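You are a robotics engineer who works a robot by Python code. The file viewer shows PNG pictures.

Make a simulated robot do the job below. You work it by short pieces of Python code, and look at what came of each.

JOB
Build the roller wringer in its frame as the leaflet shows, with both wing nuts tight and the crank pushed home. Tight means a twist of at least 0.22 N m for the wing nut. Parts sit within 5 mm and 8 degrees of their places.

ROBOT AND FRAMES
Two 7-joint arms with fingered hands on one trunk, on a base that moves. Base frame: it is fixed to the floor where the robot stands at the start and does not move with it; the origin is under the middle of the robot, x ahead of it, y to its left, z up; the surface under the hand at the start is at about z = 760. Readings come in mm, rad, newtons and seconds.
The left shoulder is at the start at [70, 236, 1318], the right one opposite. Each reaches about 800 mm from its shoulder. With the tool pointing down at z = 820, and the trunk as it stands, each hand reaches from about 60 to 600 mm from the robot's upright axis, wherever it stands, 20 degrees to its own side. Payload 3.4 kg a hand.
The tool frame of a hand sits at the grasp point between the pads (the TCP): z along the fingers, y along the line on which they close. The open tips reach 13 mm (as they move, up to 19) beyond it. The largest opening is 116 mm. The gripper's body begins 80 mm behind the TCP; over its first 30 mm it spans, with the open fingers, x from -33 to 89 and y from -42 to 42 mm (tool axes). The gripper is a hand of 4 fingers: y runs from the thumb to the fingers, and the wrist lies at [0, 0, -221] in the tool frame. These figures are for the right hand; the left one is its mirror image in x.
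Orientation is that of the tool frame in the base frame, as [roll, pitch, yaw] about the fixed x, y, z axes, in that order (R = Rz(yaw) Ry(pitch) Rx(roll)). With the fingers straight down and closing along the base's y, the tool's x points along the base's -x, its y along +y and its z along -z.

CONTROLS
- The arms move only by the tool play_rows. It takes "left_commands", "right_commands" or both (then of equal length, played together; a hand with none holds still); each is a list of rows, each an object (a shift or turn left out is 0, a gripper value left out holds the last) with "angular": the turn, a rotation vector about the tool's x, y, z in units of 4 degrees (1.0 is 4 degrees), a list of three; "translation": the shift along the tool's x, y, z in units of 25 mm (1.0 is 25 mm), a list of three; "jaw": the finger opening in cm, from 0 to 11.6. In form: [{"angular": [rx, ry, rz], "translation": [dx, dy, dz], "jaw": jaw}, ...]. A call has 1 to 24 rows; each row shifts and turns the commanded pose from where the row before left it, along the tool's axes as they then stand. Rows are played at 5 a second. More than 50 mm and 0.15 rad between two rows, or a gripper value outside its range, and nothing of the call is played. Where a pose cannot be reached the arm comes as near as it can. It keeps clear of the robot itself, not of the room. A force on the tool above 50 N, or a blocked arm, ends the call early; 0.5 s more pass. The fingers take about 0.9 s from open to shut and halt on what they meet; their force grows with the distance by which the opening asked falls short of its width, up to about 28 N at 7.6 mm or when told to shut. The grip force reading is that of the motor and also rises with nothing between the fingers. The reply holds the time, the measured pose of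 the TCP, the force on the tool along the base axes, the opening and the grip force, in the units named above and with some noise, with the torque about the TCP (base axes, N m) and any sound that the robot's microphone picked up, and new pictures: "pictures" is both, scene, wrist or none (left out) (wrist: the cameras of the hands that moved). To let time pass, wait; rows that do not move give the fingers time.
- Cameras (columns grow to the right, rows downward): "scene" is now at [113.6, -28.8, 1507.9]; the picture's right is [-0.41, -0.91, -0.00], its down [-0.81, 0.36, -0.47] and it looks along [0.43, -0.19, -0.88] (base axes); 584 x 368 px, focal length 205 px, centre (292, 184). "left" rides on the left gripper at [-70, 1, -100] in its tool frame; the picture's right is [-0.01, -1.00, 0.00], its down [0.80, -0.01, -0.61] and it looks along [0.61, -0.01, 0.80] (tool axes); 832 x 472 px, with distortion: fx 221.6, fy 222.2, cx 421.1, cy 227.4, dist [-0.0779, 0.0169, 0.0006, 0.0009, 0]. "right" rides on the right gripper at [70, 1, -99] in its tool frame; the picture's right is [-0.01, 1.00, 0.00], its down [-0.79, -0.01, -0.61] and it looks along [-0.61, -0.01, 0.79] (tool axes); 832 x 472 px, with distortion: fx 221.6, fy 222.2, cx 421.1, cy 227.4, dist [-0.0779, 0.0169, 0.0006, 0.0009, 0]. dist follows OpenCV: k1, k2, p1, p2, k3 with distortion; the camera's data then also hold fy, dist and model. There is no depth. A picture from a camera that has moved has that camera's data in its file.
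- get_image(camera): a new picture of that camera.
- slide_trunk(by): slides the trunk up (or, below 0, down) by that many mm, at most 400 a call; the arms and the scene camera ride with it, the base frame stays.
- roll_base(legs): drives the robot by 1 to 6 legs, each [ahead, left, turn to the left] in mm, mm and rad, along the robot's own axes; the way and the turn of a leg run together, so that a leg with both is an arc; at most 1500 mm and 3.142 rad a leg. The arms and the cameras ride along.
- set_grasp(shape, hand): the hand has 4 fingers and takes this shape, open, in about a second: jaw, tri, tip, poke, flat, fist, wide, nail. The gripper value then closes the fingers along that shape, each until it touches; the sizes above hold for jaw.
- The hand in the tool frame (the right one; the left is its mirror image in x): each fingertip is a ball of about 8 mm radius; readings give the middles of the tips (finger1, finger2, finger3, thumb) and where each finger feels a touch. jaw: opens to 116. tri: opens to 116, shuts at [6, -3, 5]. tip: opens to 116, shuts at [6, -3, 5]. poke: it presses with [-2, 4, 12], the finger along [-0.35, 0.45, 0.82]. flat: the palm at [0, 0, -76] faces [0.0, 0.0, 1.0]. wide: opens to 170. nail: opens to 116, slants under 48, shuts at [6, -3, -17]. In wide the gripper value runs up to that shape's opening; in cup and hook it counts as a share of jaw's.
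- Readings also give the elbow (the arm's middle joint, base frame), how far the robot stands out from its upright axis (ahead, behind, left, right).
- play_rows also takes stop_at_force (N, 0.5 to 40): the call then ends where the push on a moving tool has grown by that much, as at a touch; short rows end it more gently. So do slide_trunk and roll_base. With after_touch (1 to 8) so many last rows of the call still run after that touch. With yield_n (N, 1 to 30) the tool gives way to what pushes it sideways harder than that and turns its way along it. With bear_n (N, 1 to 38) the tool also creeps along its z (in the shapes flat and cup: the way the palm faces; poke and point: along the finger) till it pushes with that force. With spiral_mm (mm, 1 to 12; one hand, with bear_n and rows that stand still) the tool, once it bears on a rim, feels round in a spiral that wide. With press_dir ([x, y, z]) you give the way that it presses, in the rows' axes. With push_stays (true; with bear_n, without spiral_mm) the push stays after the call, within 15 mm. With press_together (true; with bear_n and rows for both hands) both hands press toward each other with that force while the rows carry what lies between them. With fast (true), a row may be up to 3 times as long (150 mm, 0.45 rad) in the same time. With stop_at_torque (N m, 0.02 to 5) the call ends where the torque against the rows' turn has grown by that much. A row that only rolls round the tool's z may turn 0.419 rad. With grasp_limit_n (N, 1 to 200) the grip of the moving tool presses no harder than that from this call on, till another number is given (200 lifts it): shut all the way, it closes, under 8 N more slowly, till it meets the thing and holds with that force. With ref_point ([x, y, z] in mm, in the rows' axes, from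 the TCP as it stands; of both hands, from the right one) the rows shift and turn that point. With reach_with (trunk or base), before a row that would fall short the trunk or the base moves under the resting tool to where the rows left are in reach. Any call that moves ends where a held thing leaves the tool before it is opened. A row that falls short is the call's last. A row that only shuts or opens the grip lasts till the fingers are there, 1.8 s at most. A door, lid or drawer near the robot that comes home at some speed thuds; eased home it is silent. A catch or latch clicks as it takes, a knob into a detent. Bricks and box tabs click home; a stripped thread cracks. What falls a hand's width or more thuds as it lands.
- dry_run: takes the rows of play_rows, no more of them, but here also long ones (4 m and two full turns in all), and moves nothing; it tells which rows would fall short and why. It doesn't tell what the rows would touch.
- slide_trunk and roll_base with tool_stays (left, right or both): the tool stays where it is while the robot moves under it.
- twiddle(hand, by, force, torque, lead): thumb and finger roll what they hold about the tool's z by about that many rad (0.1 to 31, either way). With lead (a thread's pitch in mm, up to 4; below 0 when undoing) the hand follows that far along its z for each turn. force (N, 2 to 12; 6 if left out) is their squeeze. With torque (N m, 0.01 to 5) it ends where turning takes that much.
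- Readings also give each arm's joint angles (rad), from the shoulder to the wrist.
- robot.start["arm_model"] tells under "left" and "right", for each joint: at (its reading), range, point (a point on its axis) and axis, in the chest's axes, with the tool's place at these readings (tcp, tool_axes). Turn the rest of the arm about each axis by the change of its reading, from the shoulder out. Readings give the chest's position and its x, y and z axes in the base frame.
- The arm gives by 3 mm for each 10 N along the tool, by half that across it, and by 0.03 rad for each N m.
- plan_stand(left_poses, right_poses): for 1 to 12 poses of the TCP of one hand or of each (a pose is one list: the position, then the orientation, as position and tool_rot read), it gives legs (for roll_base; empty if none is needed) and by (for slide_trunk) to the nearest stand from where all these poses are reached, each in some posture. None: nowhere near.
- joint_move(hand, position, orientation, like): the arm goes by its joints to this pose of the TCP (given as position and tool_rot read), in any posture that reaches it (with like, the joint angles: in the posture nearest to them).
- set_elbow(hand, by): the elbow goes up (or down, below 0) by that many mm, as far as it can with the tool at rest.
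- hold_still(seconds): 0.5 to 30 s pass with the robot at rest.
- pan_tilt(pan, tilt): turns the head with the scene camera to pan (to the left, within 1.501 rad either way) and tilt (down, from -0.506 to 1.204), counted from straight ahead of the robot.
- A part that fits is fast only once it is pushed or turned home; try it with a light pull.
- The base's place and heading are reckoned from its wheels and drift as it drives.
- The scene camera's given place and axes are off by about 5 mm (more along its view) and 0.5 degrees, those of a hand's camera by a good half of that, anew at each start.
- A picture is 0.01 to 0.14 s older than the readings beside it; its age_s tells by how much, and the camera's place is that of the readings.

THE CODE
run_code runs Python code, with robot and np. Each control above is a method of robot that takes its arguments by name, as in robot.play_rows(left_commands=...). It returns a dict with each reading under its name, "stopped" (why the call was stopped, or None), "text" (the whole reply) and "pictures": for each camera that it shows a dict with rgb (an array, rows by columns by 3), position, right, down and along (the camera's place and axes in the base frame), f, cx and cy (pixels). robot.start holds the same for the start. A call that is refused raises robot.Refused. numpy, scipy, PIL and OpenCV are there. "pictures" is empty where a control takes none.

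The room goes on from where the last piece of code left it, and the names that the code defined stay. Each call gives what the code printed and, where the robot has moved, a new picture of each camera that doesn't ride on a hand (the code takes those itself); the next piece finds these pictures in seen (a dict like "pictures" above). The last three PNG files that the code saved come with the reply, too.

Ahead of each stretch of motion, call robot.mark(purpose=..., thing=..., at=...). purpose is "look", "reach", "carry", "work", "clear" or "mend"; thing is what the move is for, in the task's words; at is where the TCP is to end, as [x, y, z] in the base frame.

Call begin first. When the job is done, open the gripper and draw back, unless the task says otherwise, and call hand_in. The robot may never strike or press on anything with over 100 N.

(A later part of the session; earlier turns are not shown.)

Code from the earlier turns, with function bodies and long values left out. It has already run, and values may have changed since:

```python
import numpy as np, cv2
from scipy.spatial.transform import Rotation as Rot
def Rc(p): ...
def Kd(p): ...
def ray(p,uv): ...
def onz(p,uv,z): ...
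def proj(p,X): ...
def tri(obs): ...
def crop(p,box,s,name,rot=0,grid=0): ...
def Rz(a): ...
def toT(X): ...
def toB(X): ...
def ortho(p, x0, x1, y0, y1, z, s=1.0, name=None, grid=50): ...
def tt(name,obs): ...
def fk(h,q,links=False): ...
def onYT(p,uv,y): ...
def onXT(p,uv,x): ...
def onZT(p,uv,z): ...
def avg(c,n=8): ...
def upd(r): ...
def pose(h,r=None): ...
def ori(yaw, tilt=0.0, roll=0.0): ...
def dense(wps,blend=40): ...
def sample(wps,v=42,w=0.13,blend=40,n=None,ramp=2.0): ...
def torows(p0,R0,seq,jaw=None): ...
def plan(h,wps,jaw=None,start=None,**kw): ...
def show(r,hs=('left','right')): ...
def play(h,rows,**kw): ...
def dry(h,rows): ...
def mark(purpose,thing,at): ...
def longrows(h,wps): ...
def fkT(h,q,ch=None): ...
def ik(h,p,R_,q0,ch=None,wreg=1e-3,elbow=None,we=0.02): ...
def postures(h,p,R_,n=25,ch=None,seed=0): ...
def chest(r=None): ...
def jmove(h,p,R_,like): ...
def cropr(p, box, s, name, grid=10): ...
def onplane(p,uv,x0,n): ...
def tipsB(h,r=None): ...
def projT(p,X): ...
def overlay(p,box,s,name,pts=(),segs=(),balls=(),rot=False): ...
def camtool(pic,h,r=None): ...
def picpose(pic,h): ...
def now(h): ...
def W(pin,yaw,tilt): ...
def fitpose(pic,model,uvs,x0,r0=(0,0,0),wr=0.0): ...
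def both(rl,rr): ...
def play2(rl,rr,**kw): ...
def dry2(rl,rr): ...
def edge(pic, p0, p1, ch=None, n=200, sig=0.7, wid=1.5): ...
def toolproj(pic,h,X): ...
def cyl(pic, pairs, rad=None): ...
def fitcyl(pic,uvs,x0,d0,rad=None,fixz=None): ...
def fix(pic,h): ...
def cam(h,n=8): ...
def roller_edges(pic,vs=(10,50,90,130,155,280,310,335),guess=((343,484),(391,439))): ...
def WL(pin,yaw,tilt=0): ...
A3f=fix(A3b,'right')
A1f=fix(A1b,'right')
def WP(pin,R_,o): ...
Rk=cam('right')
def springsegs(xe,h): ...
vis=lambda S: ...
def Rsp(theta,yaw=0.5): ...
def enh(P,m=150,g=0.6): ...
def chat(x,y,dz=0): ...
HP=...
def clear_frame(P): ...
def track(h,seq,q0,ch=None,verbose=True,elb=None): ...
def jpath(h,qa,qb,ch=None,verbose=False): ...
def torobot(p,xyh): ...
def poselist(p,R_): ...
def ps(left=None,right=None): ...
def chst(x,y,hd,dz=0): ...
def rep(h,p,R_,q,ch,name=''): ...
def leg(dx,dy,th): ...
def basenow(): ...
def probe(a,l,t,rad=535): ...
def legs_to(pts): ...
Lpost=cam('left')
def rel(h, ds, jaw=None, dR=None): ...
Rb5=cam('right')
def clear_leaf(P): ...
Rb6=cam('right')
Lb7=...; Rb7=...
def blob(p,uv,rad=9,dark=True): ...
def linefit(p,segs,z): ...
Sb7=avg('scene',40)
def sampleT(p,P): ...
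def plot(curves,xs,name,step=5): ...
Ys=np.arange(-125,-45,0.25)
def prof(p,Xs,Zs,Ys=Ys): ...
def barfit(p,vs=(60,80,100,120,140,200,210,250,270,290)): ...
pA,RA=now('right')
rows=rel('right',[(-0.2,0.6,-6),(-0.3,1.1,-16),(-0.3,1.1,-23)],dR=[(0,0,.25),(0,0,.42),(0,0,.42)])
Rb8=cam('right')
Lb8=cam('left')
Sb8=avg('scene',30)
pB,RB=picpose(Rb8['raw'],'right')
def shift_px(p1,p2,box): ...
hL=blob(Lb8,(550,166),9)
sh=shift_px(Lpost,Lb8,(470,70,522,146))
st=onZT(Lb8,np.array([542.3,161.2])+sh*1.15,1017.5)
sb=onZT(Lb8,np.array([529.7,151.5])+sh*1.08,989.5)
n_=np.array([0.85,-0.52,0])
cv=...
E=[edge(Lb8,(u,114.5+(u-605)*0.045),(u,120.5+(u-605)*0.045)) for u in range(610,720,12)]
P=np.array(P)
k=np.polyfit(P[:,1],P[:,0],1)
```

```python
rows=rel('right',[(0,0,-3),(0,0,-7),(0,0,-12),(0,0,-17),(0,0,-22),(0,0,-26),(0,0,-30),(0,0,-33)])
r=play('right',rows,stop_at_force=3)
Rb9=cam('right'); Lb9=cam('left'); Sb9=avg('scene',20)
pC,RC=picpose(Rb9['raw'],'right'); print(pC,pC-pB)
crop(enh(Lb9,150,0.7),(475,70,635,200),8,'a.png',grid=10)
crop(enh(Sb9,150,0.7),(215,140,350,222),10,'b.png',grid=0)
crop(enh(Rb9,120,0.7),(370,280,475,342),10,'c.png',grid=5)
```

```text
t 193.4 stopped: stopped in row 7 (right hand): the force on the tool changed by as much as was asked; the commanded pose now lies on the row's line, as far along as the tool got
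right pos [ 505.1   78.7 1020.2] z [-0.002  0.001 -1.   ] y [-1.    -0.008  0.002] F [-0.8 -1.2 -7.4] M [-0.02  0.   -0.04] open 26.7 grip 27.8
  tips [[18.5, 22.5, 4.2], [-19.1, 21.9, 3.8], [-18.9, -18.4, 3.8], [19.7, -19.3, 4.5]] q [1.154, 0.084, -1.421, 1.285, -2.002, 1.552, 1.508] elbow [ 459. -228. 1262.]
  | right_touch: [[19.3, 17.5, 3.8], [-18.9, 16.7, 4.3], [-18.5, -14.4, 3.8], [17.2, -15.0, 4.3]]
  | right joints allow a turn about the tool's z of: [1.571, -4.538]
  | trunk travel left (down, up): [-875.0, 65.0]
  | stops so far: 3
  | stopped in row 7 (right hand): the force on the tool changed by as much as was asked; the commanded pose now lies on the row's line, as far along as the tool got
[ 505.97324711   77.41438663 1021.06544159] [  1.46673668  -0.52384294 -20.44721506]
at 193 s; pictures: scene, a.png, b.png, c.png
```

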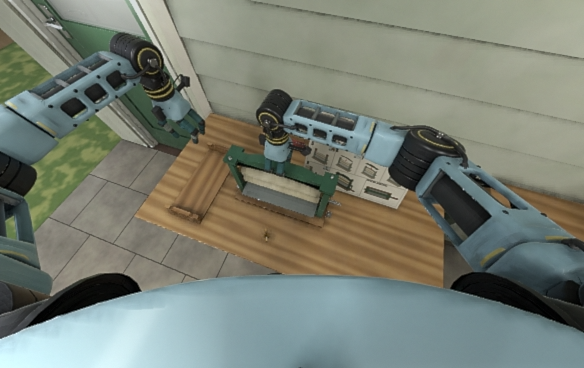

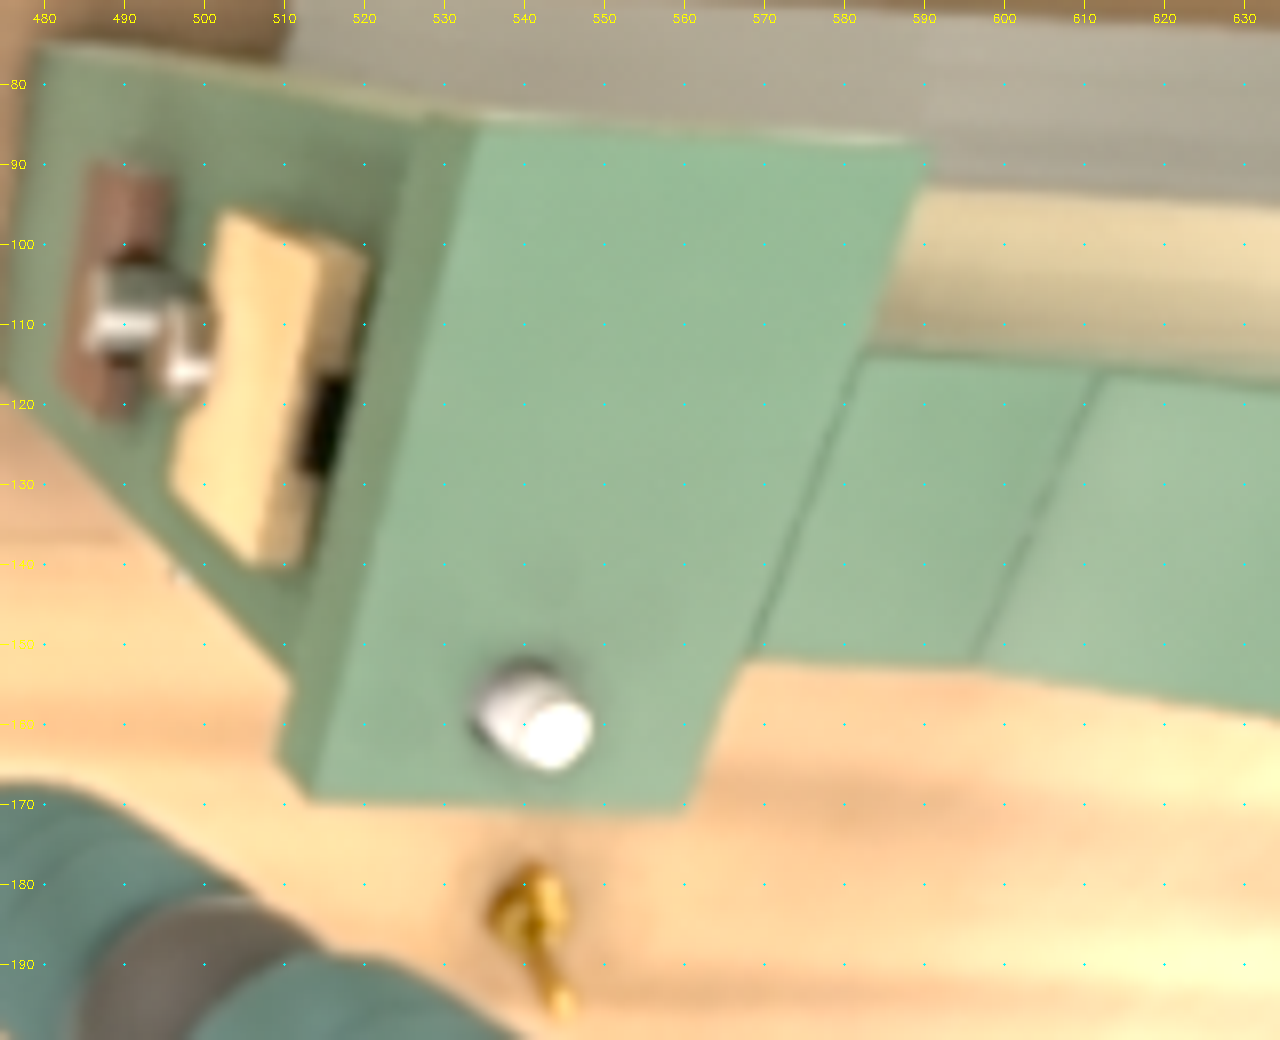

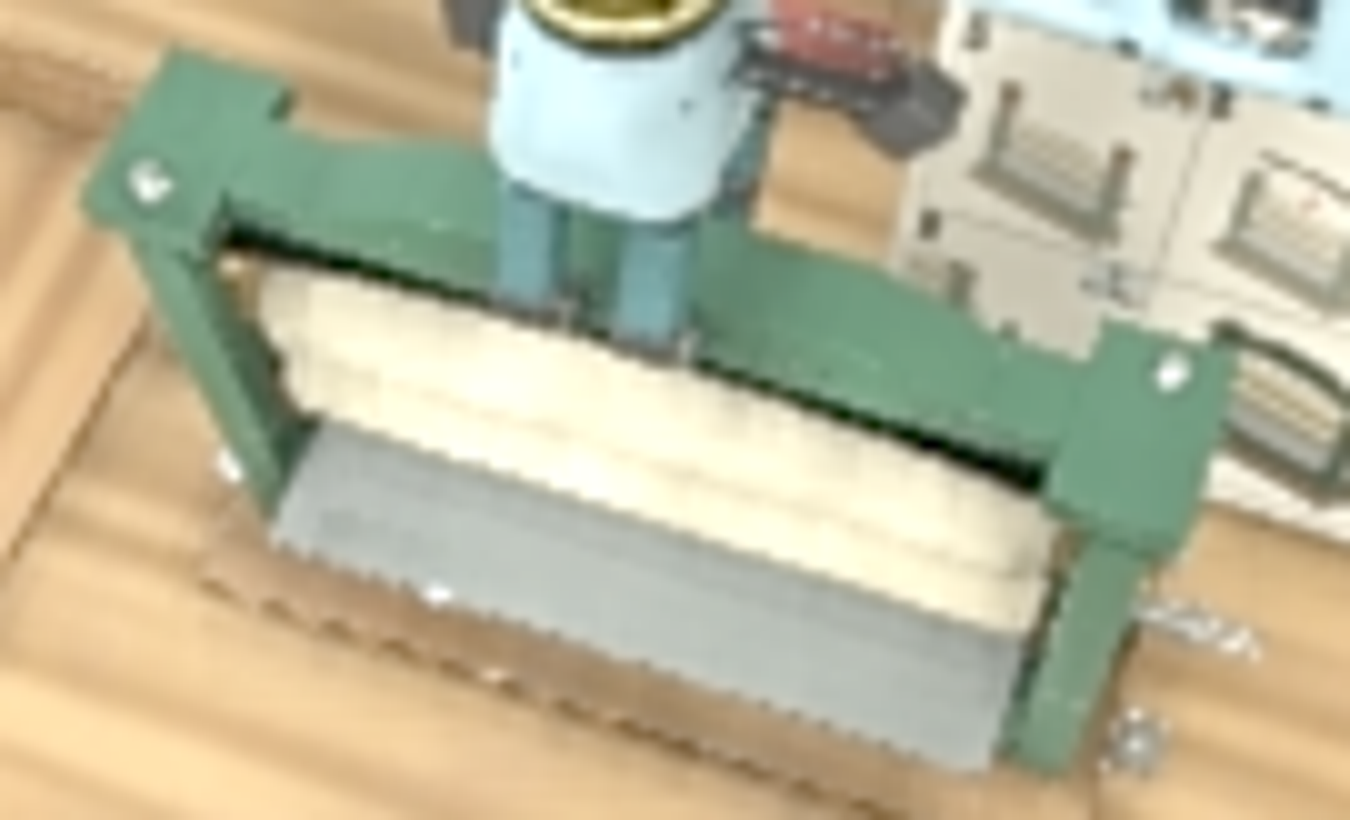

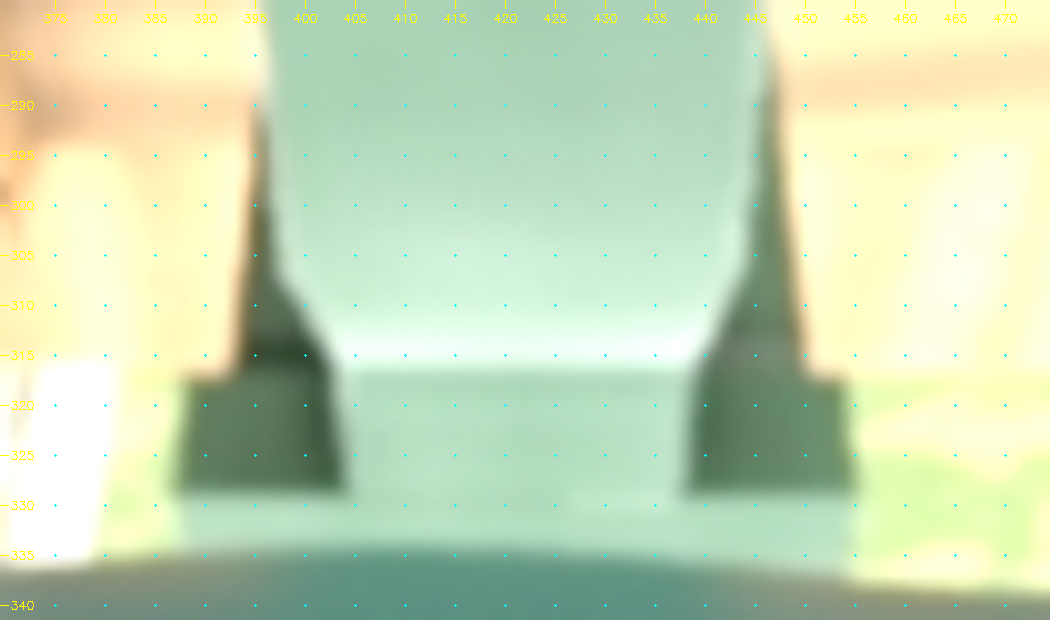

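```python
rows=rel('right',[(0,0,-2),(0,0,-4),(0,0,-6),(0,0,-8),(0,0,-10),(0,0,-12),(0,0,-13.5)])
r=play('right',rows,stop_at_force=9)
Rb9=cam('right'); Lb9=cam('left'); Sb9=avg('scene',20)
pD,RD=picpose(Rb9['raw'],'right'); print(pD,pD-pB)
crop(enh(Lb9,150,0.7),(475,70,635,200),8,'a.png',grid=10)
crop(enh(Sb9,150,0.7),(215,140,350,222),10,'b.png',grid=0)
crop(enh(Rb9,120,0.7),(370,280,475,342),10,'c.png',grid=5)
```

```text
t 195.4 stopped: stopped in row 7 (right hand): the force on the tool changed by as much as was asked; the commanded pose now lies on the row's line, as far along as the tool got
right pos [ 505.2   78.9 1013. ] z [-0.003  0.005 -1.   ] y [-1.    -0.008  0.003] F [-1.2 -1.7 -5.1] M [ 0.06 -0.04 -0.03] open 26.8 grip 28.0
  tips [[18.5, 22.5, 4.2], [-19.1, 21.9, 3.8], [-18.9, -18.4, 3.8], [19.7, -19.3, 4.5]] q [1.143, 0.082, -1.429, 1.274, -2.009, 1.532, 1.503] elbow [ 459. -226. 1259.]
  | right_touch: [[18.9, 16.6, 4.1], [-18.8, 16.1, 4.4], [-18.7, -15.2, 4.3], [18.4, -14.9, 4.2]]
  | right joints allow a turn about the tool's z of: [1.571, -4.538]
  | trunk travel left (down, up): [-875.0, 65.0]
  | stops so far: 3
  | stopped in row 7 (right hand): the force on the tool changed by as much as was asked; the commanded pose now lies on the row's line, as far along as the tool got
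[ 505.41172709   77.14871915 1013.89687888] [  0.90521666  -0.78951041 -27.61577777]
at 195 s; pictures: scene, a.png, b.png, c.png
```

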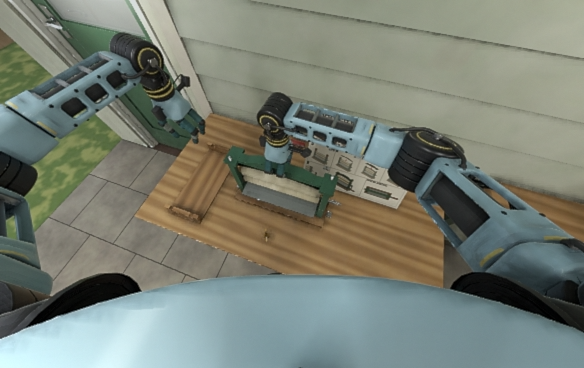

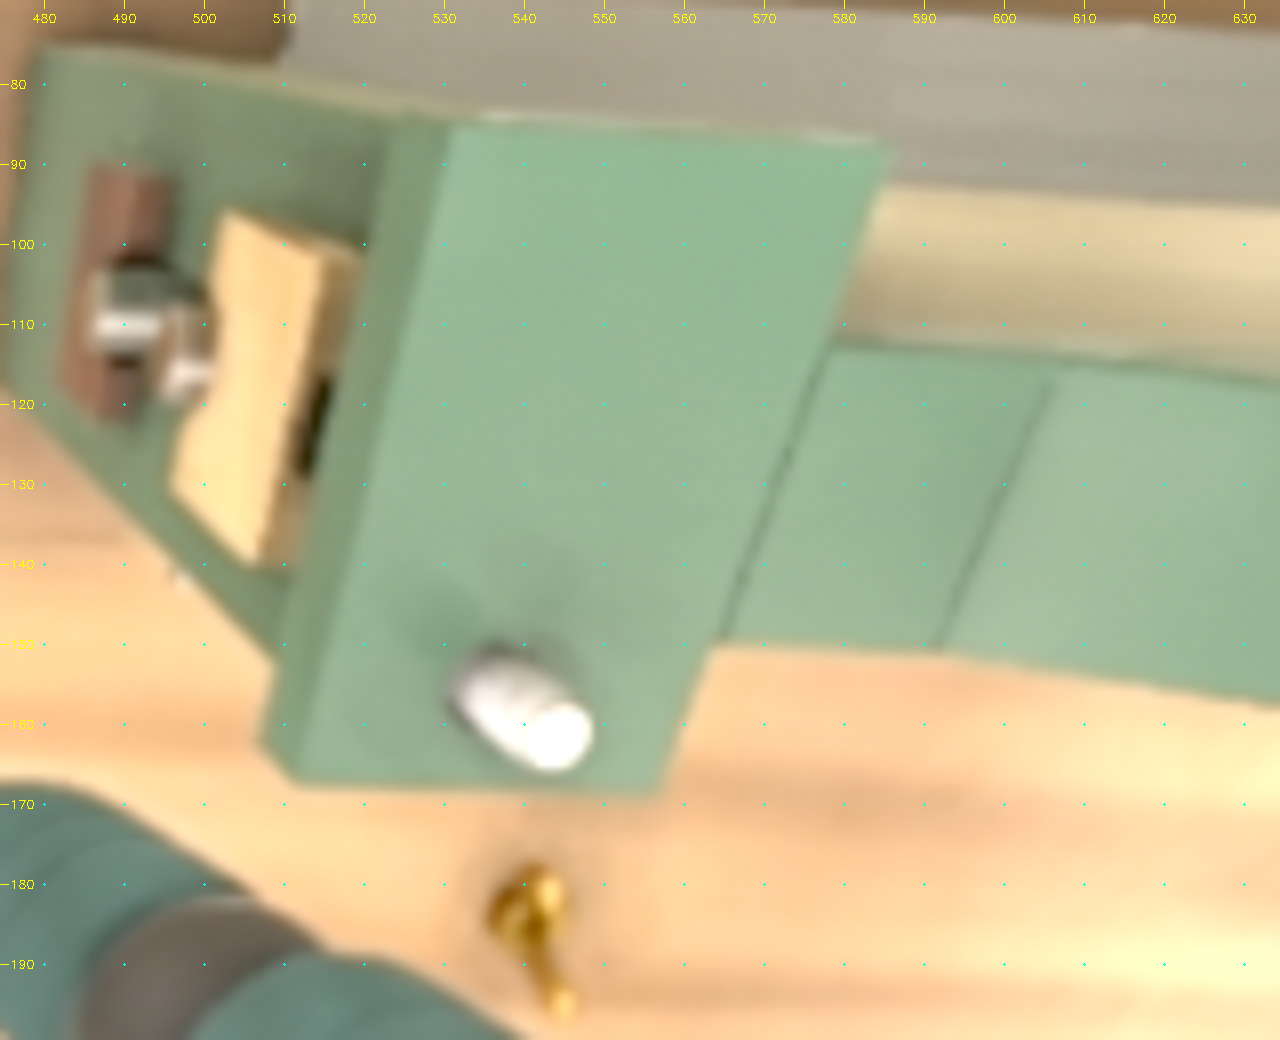

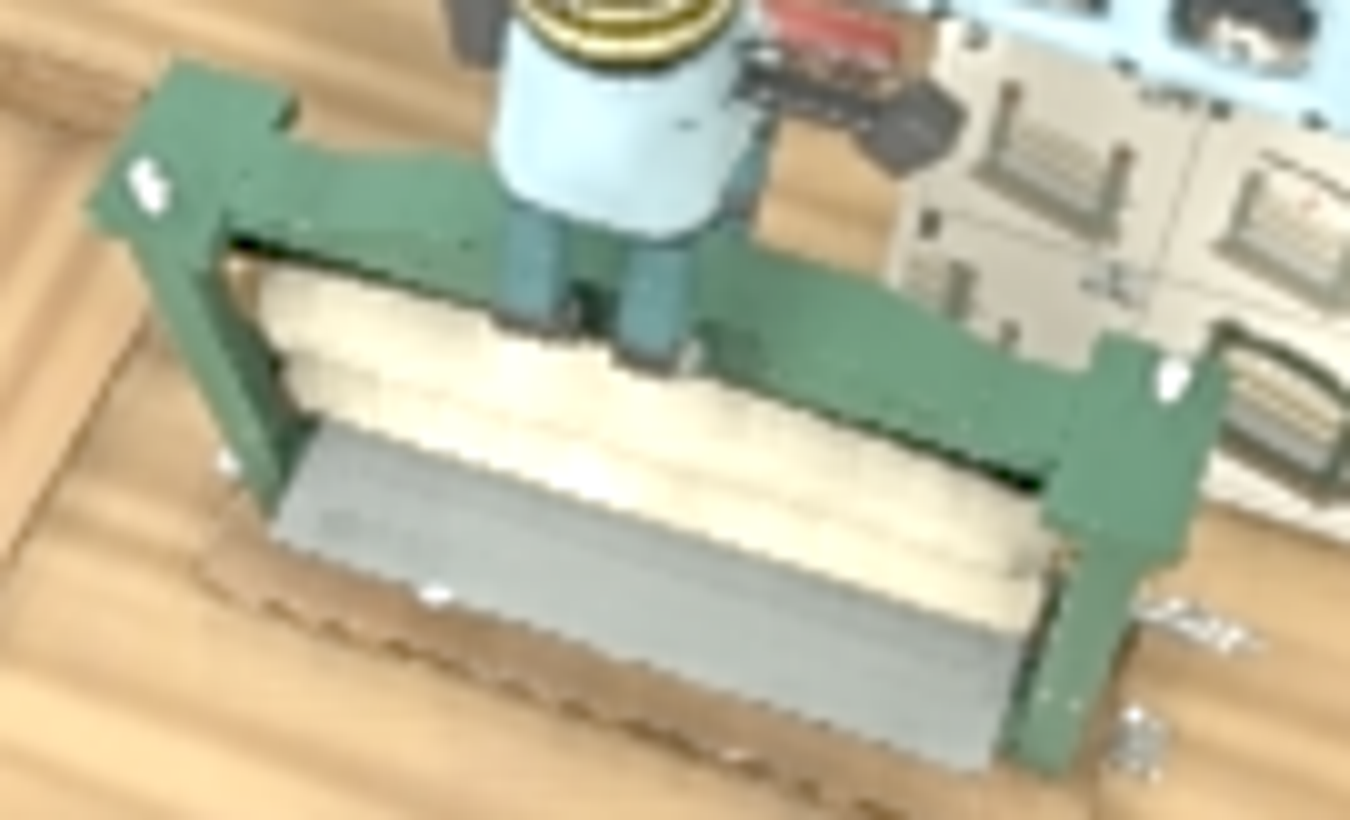

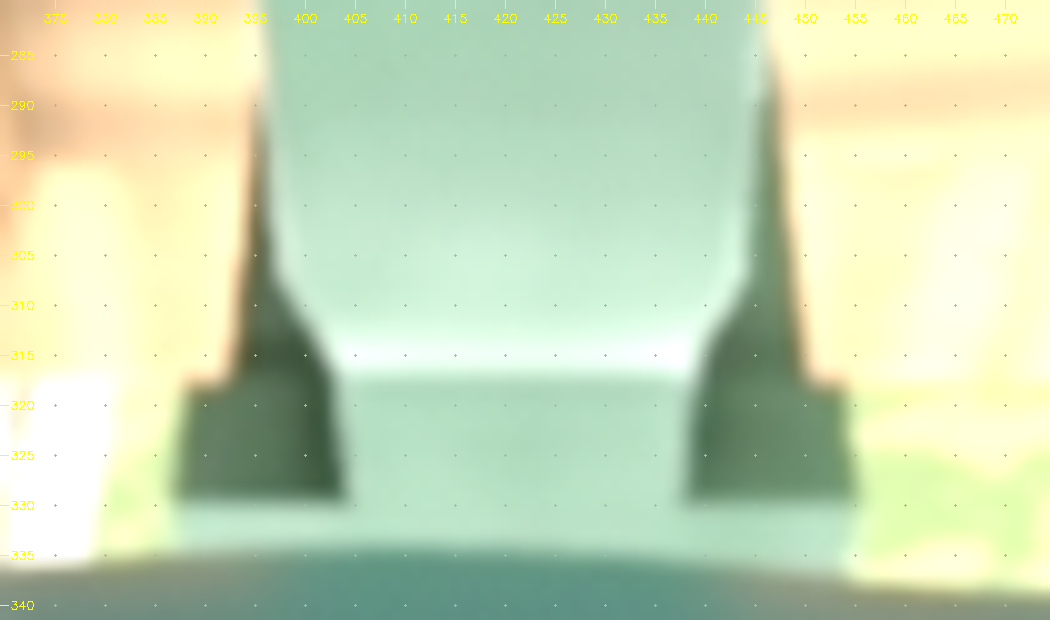

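```python
crop(enh(Rb9,220,0.9),(490,60,590,150),12,'a.png',grid=5)
crop(enh(Rb9,160,0.8),(200,70,380,200),7,'b.png',grid=10)
# best side views of the nuts among the stored pictures
res=[]
for k,v in list(globals().items()):
    if isinstance(v,dict) and 'rgb' in v and v['rgb'].shape[1]==832:
        for nm,X in (('n1',np.array([338,81,770.])),('n2',np.array([650,133,770.]))):
            c=toT(v['position']); d=(toB(X)-v['position'])@np.array(v['along'])
            if d>0:
                uv=projT(v,X)[0]
                if 10<uv[0]<820 and 10<uv[1]<330: res.append((round(float(d)),nm,k,c.round().tolist(),uv.round().tolist()))
for x in sorted(res)[:30]: print(x)
```

```text
(94, 'n1', 'Rk', [271.0, 130.0, 889.0], [241.0, 68.0])
(96, 'n1', 'Rl_', [272.0, 129.0, 891.0], [248.0, 70.0])
(149, 'n1', 'Rj', [267.0, 141.0, 945.0], [292.0, 97.0])
(184, 'n1', 'A3f', [295.0, -102.0, 793.0], [382.0, 191.0])
(187, 'n1', 'A1f', [299.0, -109.0, 844.0], [377.0, 132.0])
(187, 'n1', 'A3b', [296.0, -105.0, 792.0], [385.0, 192.0])
(188, 'n1', 'A4b', [296.0, -105.0, 794.0], [385.0, 191.0])
(190, 'n1', 'A1b', [300.0, -112.0, 844.0], [379.0, 134.0])
(227, 'n1', 'Lc2', [543.0, 471.0, 893.0], [770.0, 314.0])
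(231, 'n2', 'Rk', [271.0, 130.0, 889.0], [154.0, 320.0])
(231, 'n2', 'Rt2', [403.0, 142.0, 1031.0], [224.0, 87.0])
(232, 'n1', 'Lc', [548.0, 383.0, 895.0], [681.0, 310.0])
(232, 'n2', 'Rt3', [403.0, 144.0, 1015.0], [237.0, 89.0])
(233, 'n1', 'Lb', [549.0, 381.0, 897.0], [679.0, 310.0])
(233, 'n2', 'Rl_', [272.0, 129.0, 891.0], [159.0, 318.0])
(241, 'n2', 'A1f', [299.0, -109.0, 844.0], [130.0, 159.0])
(241, 'n2', 'A7', [388.0, -88.0, 1004.0], [606.0, 12.0])
(241, 'n2', 'Rt', [397.0, 143.0, 1072.0], [199.0, 89.0])
(244, 'n2', 'A1b', [300.0, -112.0, 844.0], [134.0, 160.0])
(244, 'n2', 'A9b', [382.0, 241.0, 879.0], [326.0, 92.0])
(245, 'n2', 'A8b', [381.0, 241.0, 878.0], [326.0, 93.0])
(251, 'n2', 'A8', [386.0, -87.0, 891.0], [602.0, 107.0])
(252, 'n2', 'A9', [387.0, -87.0, 888.0], [603.0, 111.0])
(255, 'n2', 'A3f', [295.0, -102.0, 793.0], [152.0, 204.0])
(258, 'n2', 'A3b', [296.0, -105.0, 792.0], [156.0, 204.0])
(259, 'n2', 'A4b', [296.0, -105.0, 794.0], [157.0, 203.0])
(283, 'n1', 'La2', [543.0, 471.0, 965.0], [699.0, 262.0])
(287, 'n2', 'Rr', [334.0, 146.0, 1018.0], [276.0, 86.0])
(291, 'n1', 'La', [549.0, 388.0, 972.0], [638.0, 263.0])
(291, 'n1', 'Le', [502.0, 1.0, 1072.0], [541.0, 142.0])
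at 195 s; pictures: a.png, b.png
```

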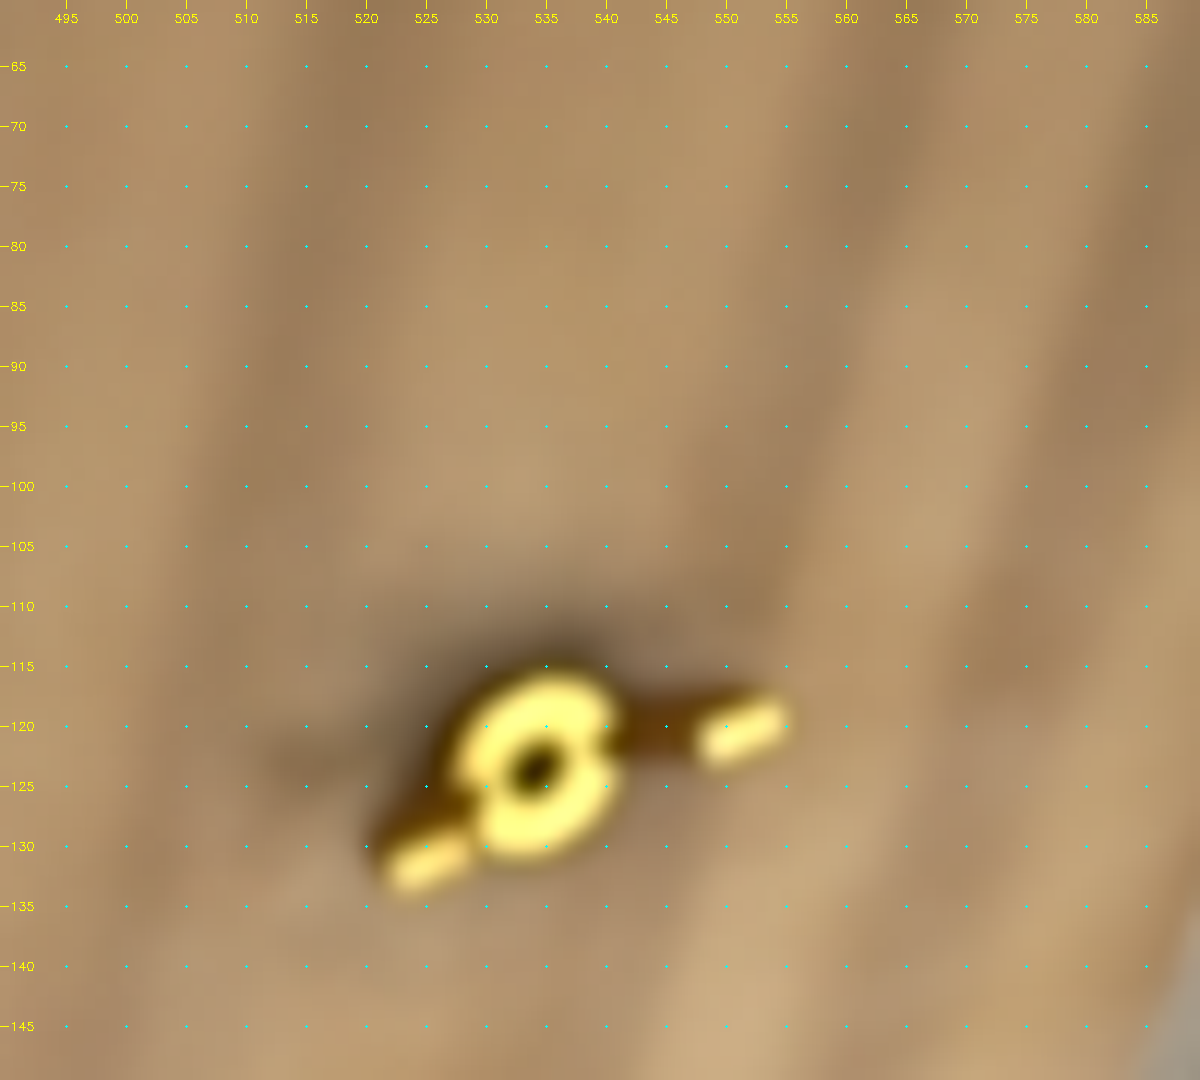

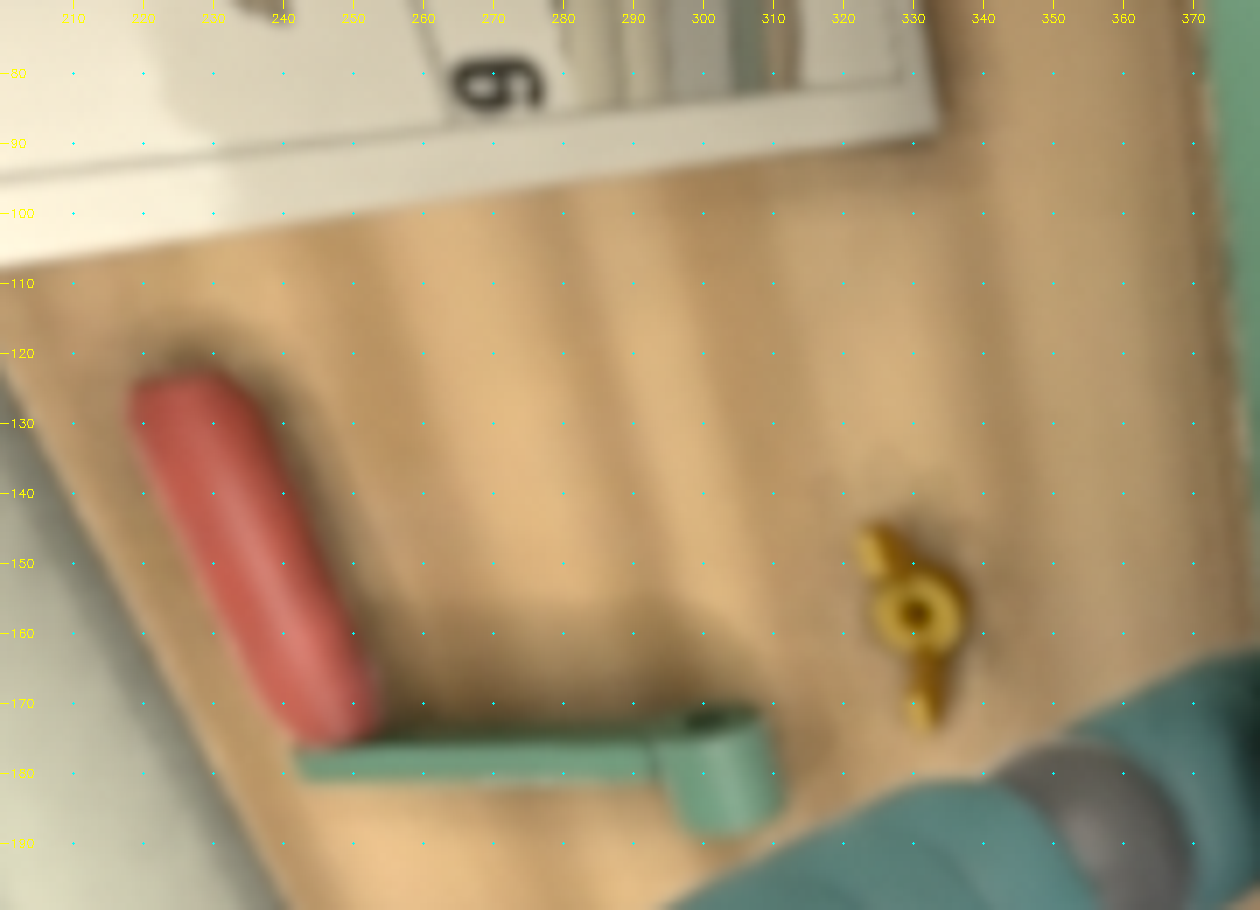

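```python
crop(enh(A3f,200,0.8),(345,160,420,220),16,'a.png',grid=5)
crop(enh(Rk,220,0.9),(180,10,310,130),9,'b.png',grid=10)
crop(enh(A1f,200,0.8),(340,100,415,160),16,'c.png',grid=5)
for z in (778,781,784):
    a_,b_=onZT(Rb9,(521.5,132.7),z),onZT(Rb9,(555,119.3),z); c_,d_=onZT(Rb9,(528,130),z),onZT(Rb9,(548,122),z)
    print(z,a_.round(1),b_.round(1),np.linalg.norm(a_-b_).round(1),np.linalg.norm(c_-d_).round(1),((a_+b_)/2).round(1),np.degrees(np.arctan2(*(a_-b_)[1::-1])).round(1))
for z in (768,770,772): print(z,onZT(Rb9,(534.1,123.5),z).round(1),np.linalg.norm(onZT(Rb9,(531.5,131),z)-onZT(Rb9,(537,116),z)))
```

```text
778 [356.6  93.  778. ] [312.3  73.1 778. ] 48.5 29.0 [334.5  83.  778. ] 24.1
781 [357.9  92.2 781. ] [314.   72.5 781. ] 48.1 28.7 [336.   82.4 781. ] 24.1
784 [359.3  91.5 784. ] [315.8  72.  784. ] 47.7 28.5 [337.5  81.7 784. ] 24.1
768 [336.5  81.8 768. ] 21.361651582953407
770 [337.4  81.4 770. ] 21.237105028067074
772 [338.4  81.  772. ] 21.112558473180634
at 195 s; pictures: a.png, b.png, c.png
```

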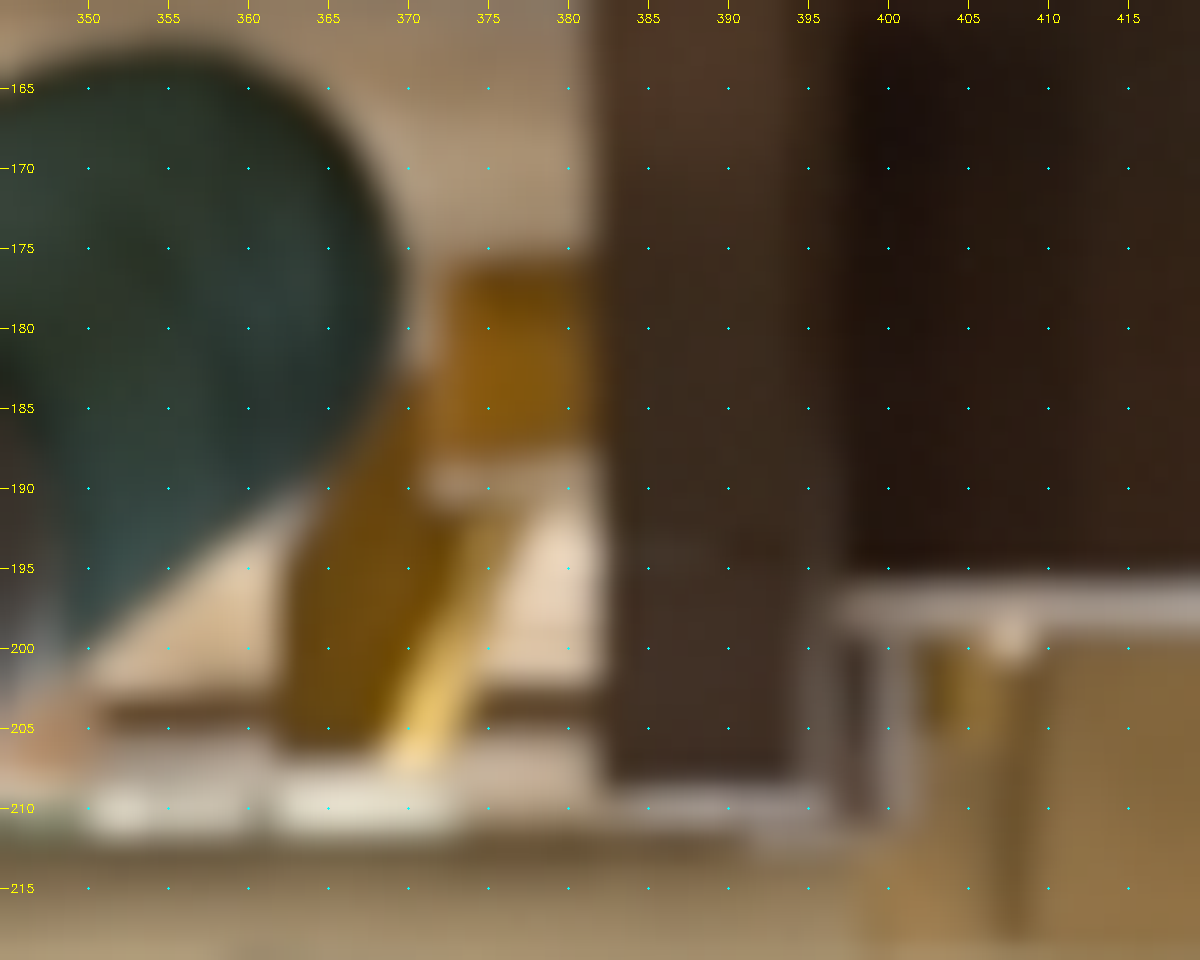

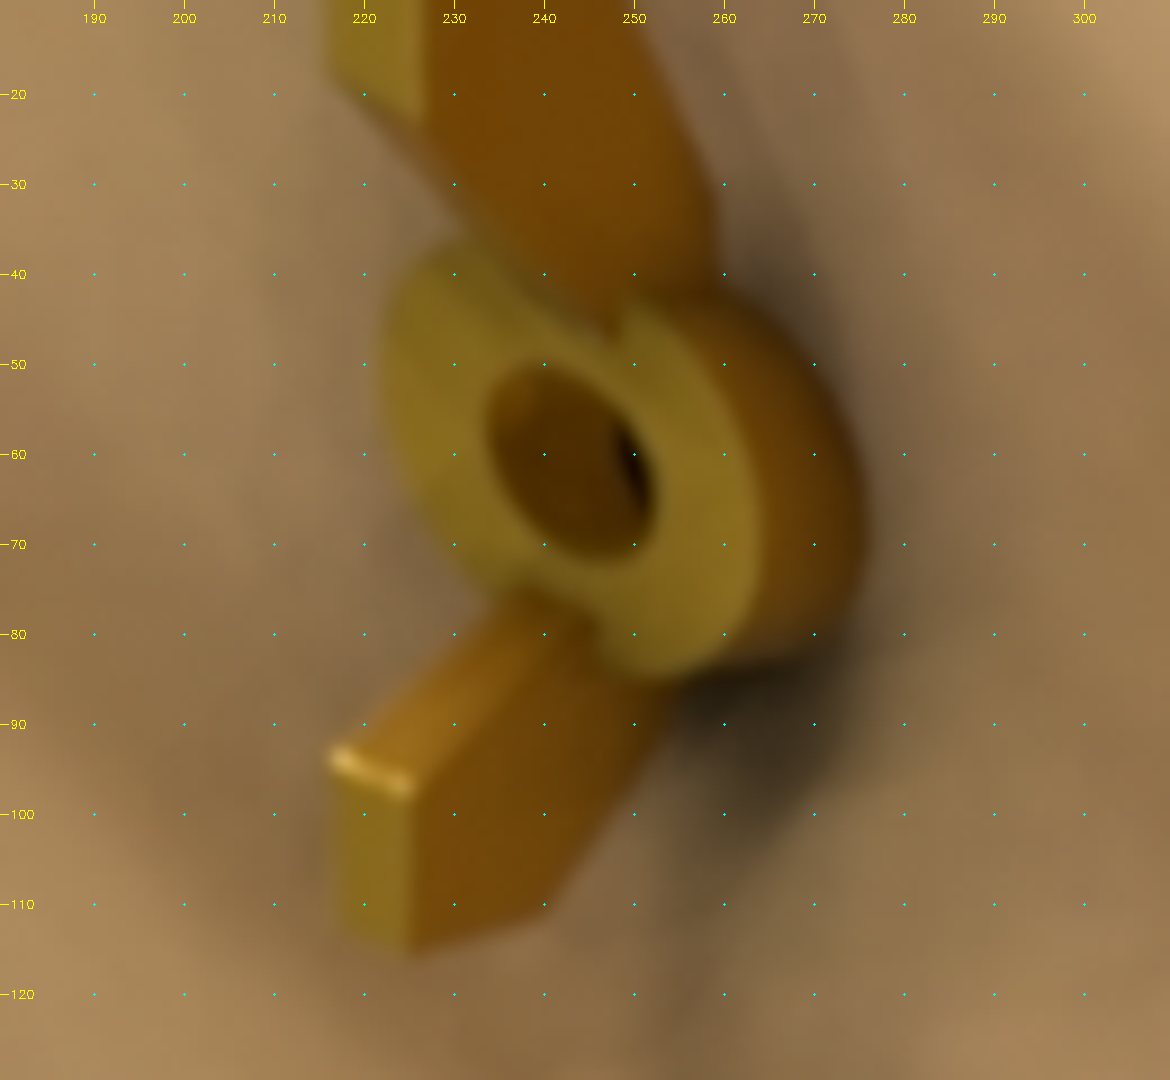

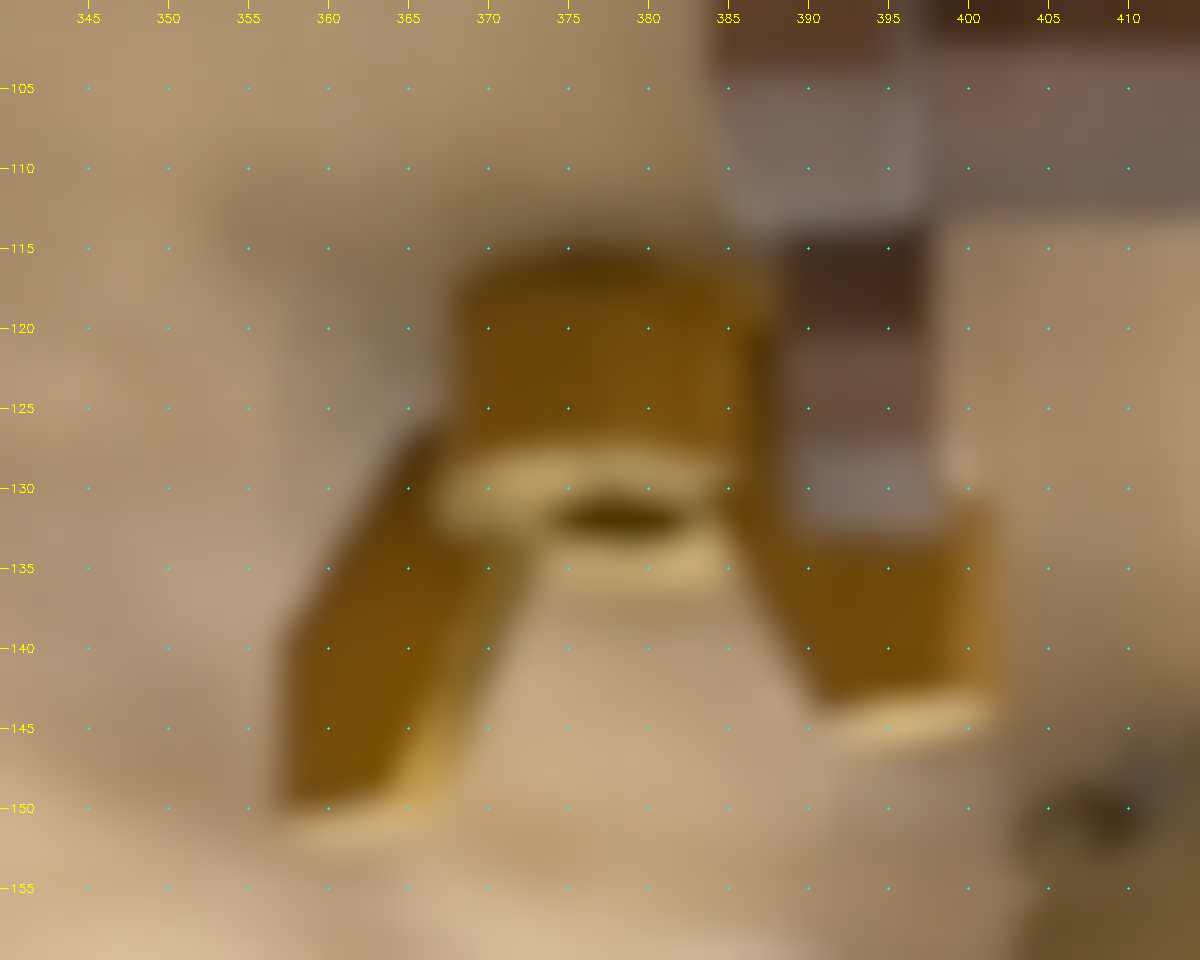

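```python
tt('wing top outer near',[(A1f,(401,144.5)),(Rk,(225,-2))]) if False else None
tt('hub top',[(A1f,(378,132)),(Rk,(243,61))])
tt('far wing top inner, right side',[(A1f,(364,150)),(Rk,(225,97))])
tt('far wing top outer, right side',[(A1f,(357,150.5)),(Rk,(225.5,116))])
print(onZT(A1f,(378,132),772),onZT(Rk,(243,61),772))
pr,Rr_=pose('right'); pl,Rl=pose('left')
seqR=[(pr,Rr_),(pr+np.array([0,0,1.]),Rr_)]+sample([(pr+np.array([0,0,1.]),Rr_),(pr+np.array([0,0,70.]),Rr_),(np.array([505,0,1110.]),ori(90))],blend=35,v=30)
rowsR=torows(pr,Rr_,seqR,[3.6,4.6]+[5.4]*(len(seqR)-2))
N1=np.array([337.3,81.6,783.5]); RN1=ori(24.1)
rowsL=plan('left',[(np.array([375,290,1060.]),ori(10)),(np.array([340,110,920.]),RN1),(N1+np.array([0,0,55]),RN1)],blend=70,jaw=(4.8,2.6))
print(len(rowsL),len(rowsR))
for p,R_ in sample([(pl,Rl),(np.array([375,290,1060.]),ori(10)),(np.array([340,110,920.]),RN1),(N1+np.array([0,0,55]),RN1),(N1,RN1)],blend=70):
    print(p.round(),round(clear_frame(p+(HP*[-1,1,1])@R_.T)),end='; ')
dry2(rowsL,rowsR)
```

```text
hub top [335.6  80.  769.9] [array([ 1. , -0.6]), array([-1.6,  1.5])]
far wing top inner, right side [348.9  86.8 782.4] [array([ 1.7, -1.2]), array([-3.4,  2.5])]
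far wing top outer, right side [356.7  90.6 781.7] [array([ 1.3, -1. ]), array([-2.7,  2. ])]
[335.66576133  75.75088265 772.        ] [333.36198417  81.10785303 772.        ]
13 9
[ 470.  346. 1096.] 80; [ 445.  331. 1086.] 65; [ 412.  311. 1073.] 51; [ 386.  285. 1055.] 54; [ 370.  256. 1033.] 64; [ 362.  224. 1009.] 64; [356. 193. 984.] 59; [350. 161. 960.] 42; [344. 131. 933.] 36; [340. 106. 901.] 41; [338.  91. 864.] 42; [337.  82. 824.] 43; [337.  82. 794.] 43; [337.  82. 784.] 36; 13 rows: every row is in reach
left fingertips at the last pose, as now bent (base frame): [[360.0, -30.0, 834.0], [322.0, -30.0, 834.0], [323.0, -94.0, 835.0], [360.0, -94.0, 835.0]]
right fingertips at the last pose, as now bent (base frame): [[433.0, -213.0, 1105.0], [449.0, -178.0, 1105.0], [486.0, -195.0, 1106.0], [471.0, -230.0, 1106.0]]
at 195 s; pictures: scene
```

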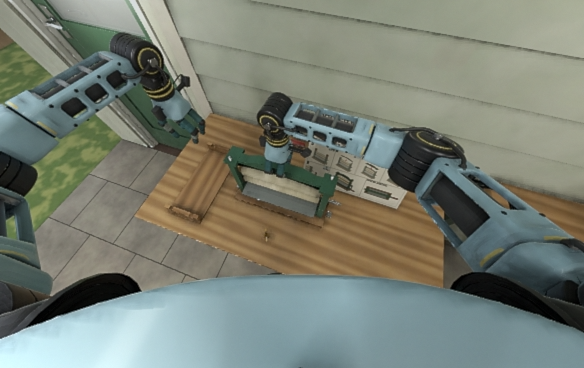

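```python
mark('clear','bridge',[505,0,1110])
r=play('right',rowsR)
Rb10=cam('right'); Lb10=cam('left'); Sb10=avg('scene',20)
crop(enh(Lb10,150,0.7),(475,70,635,200),8,'a.png',grid=10)
crop(enh(Sb10,150,0.7),(215,140,350,222),10,'b.png',grid=0)
crop(enh(Rb10,150,0.7),(220,0,640,342),3,'c.png',grid=20)
```

```text
t 198.5 stopped: None
right pos [ 5.0500e+02 -6.0000e-01  1.1093e+03] z [ 0.004 -0.007 -1.   ] y [-1.    -0.001 -0.004] F [ 0.4  0.6 -0.5] M [-0.03 -0.01  0.  ] open 53.2 grip 0.1
  tips [[19.3, 34.3, 4.3], [-18.9, 33.5, 4.2], [-18.6, -34.4, 4.7], [18.9, -33.5, 4.0]] q [1.236, 0.379, -1.304, 1.712, -1.869, 1.749, 1.609] elbow [ 484. -302. 1288.]
  | right joints allow a turn about the tool's z of: [1.396, -4.538]
  | trunk travel left (down, up): [-875.0, 65.0]
  | stops so far: 3
at 198 s; pictures: scene, a.png, b.png, c.png
```

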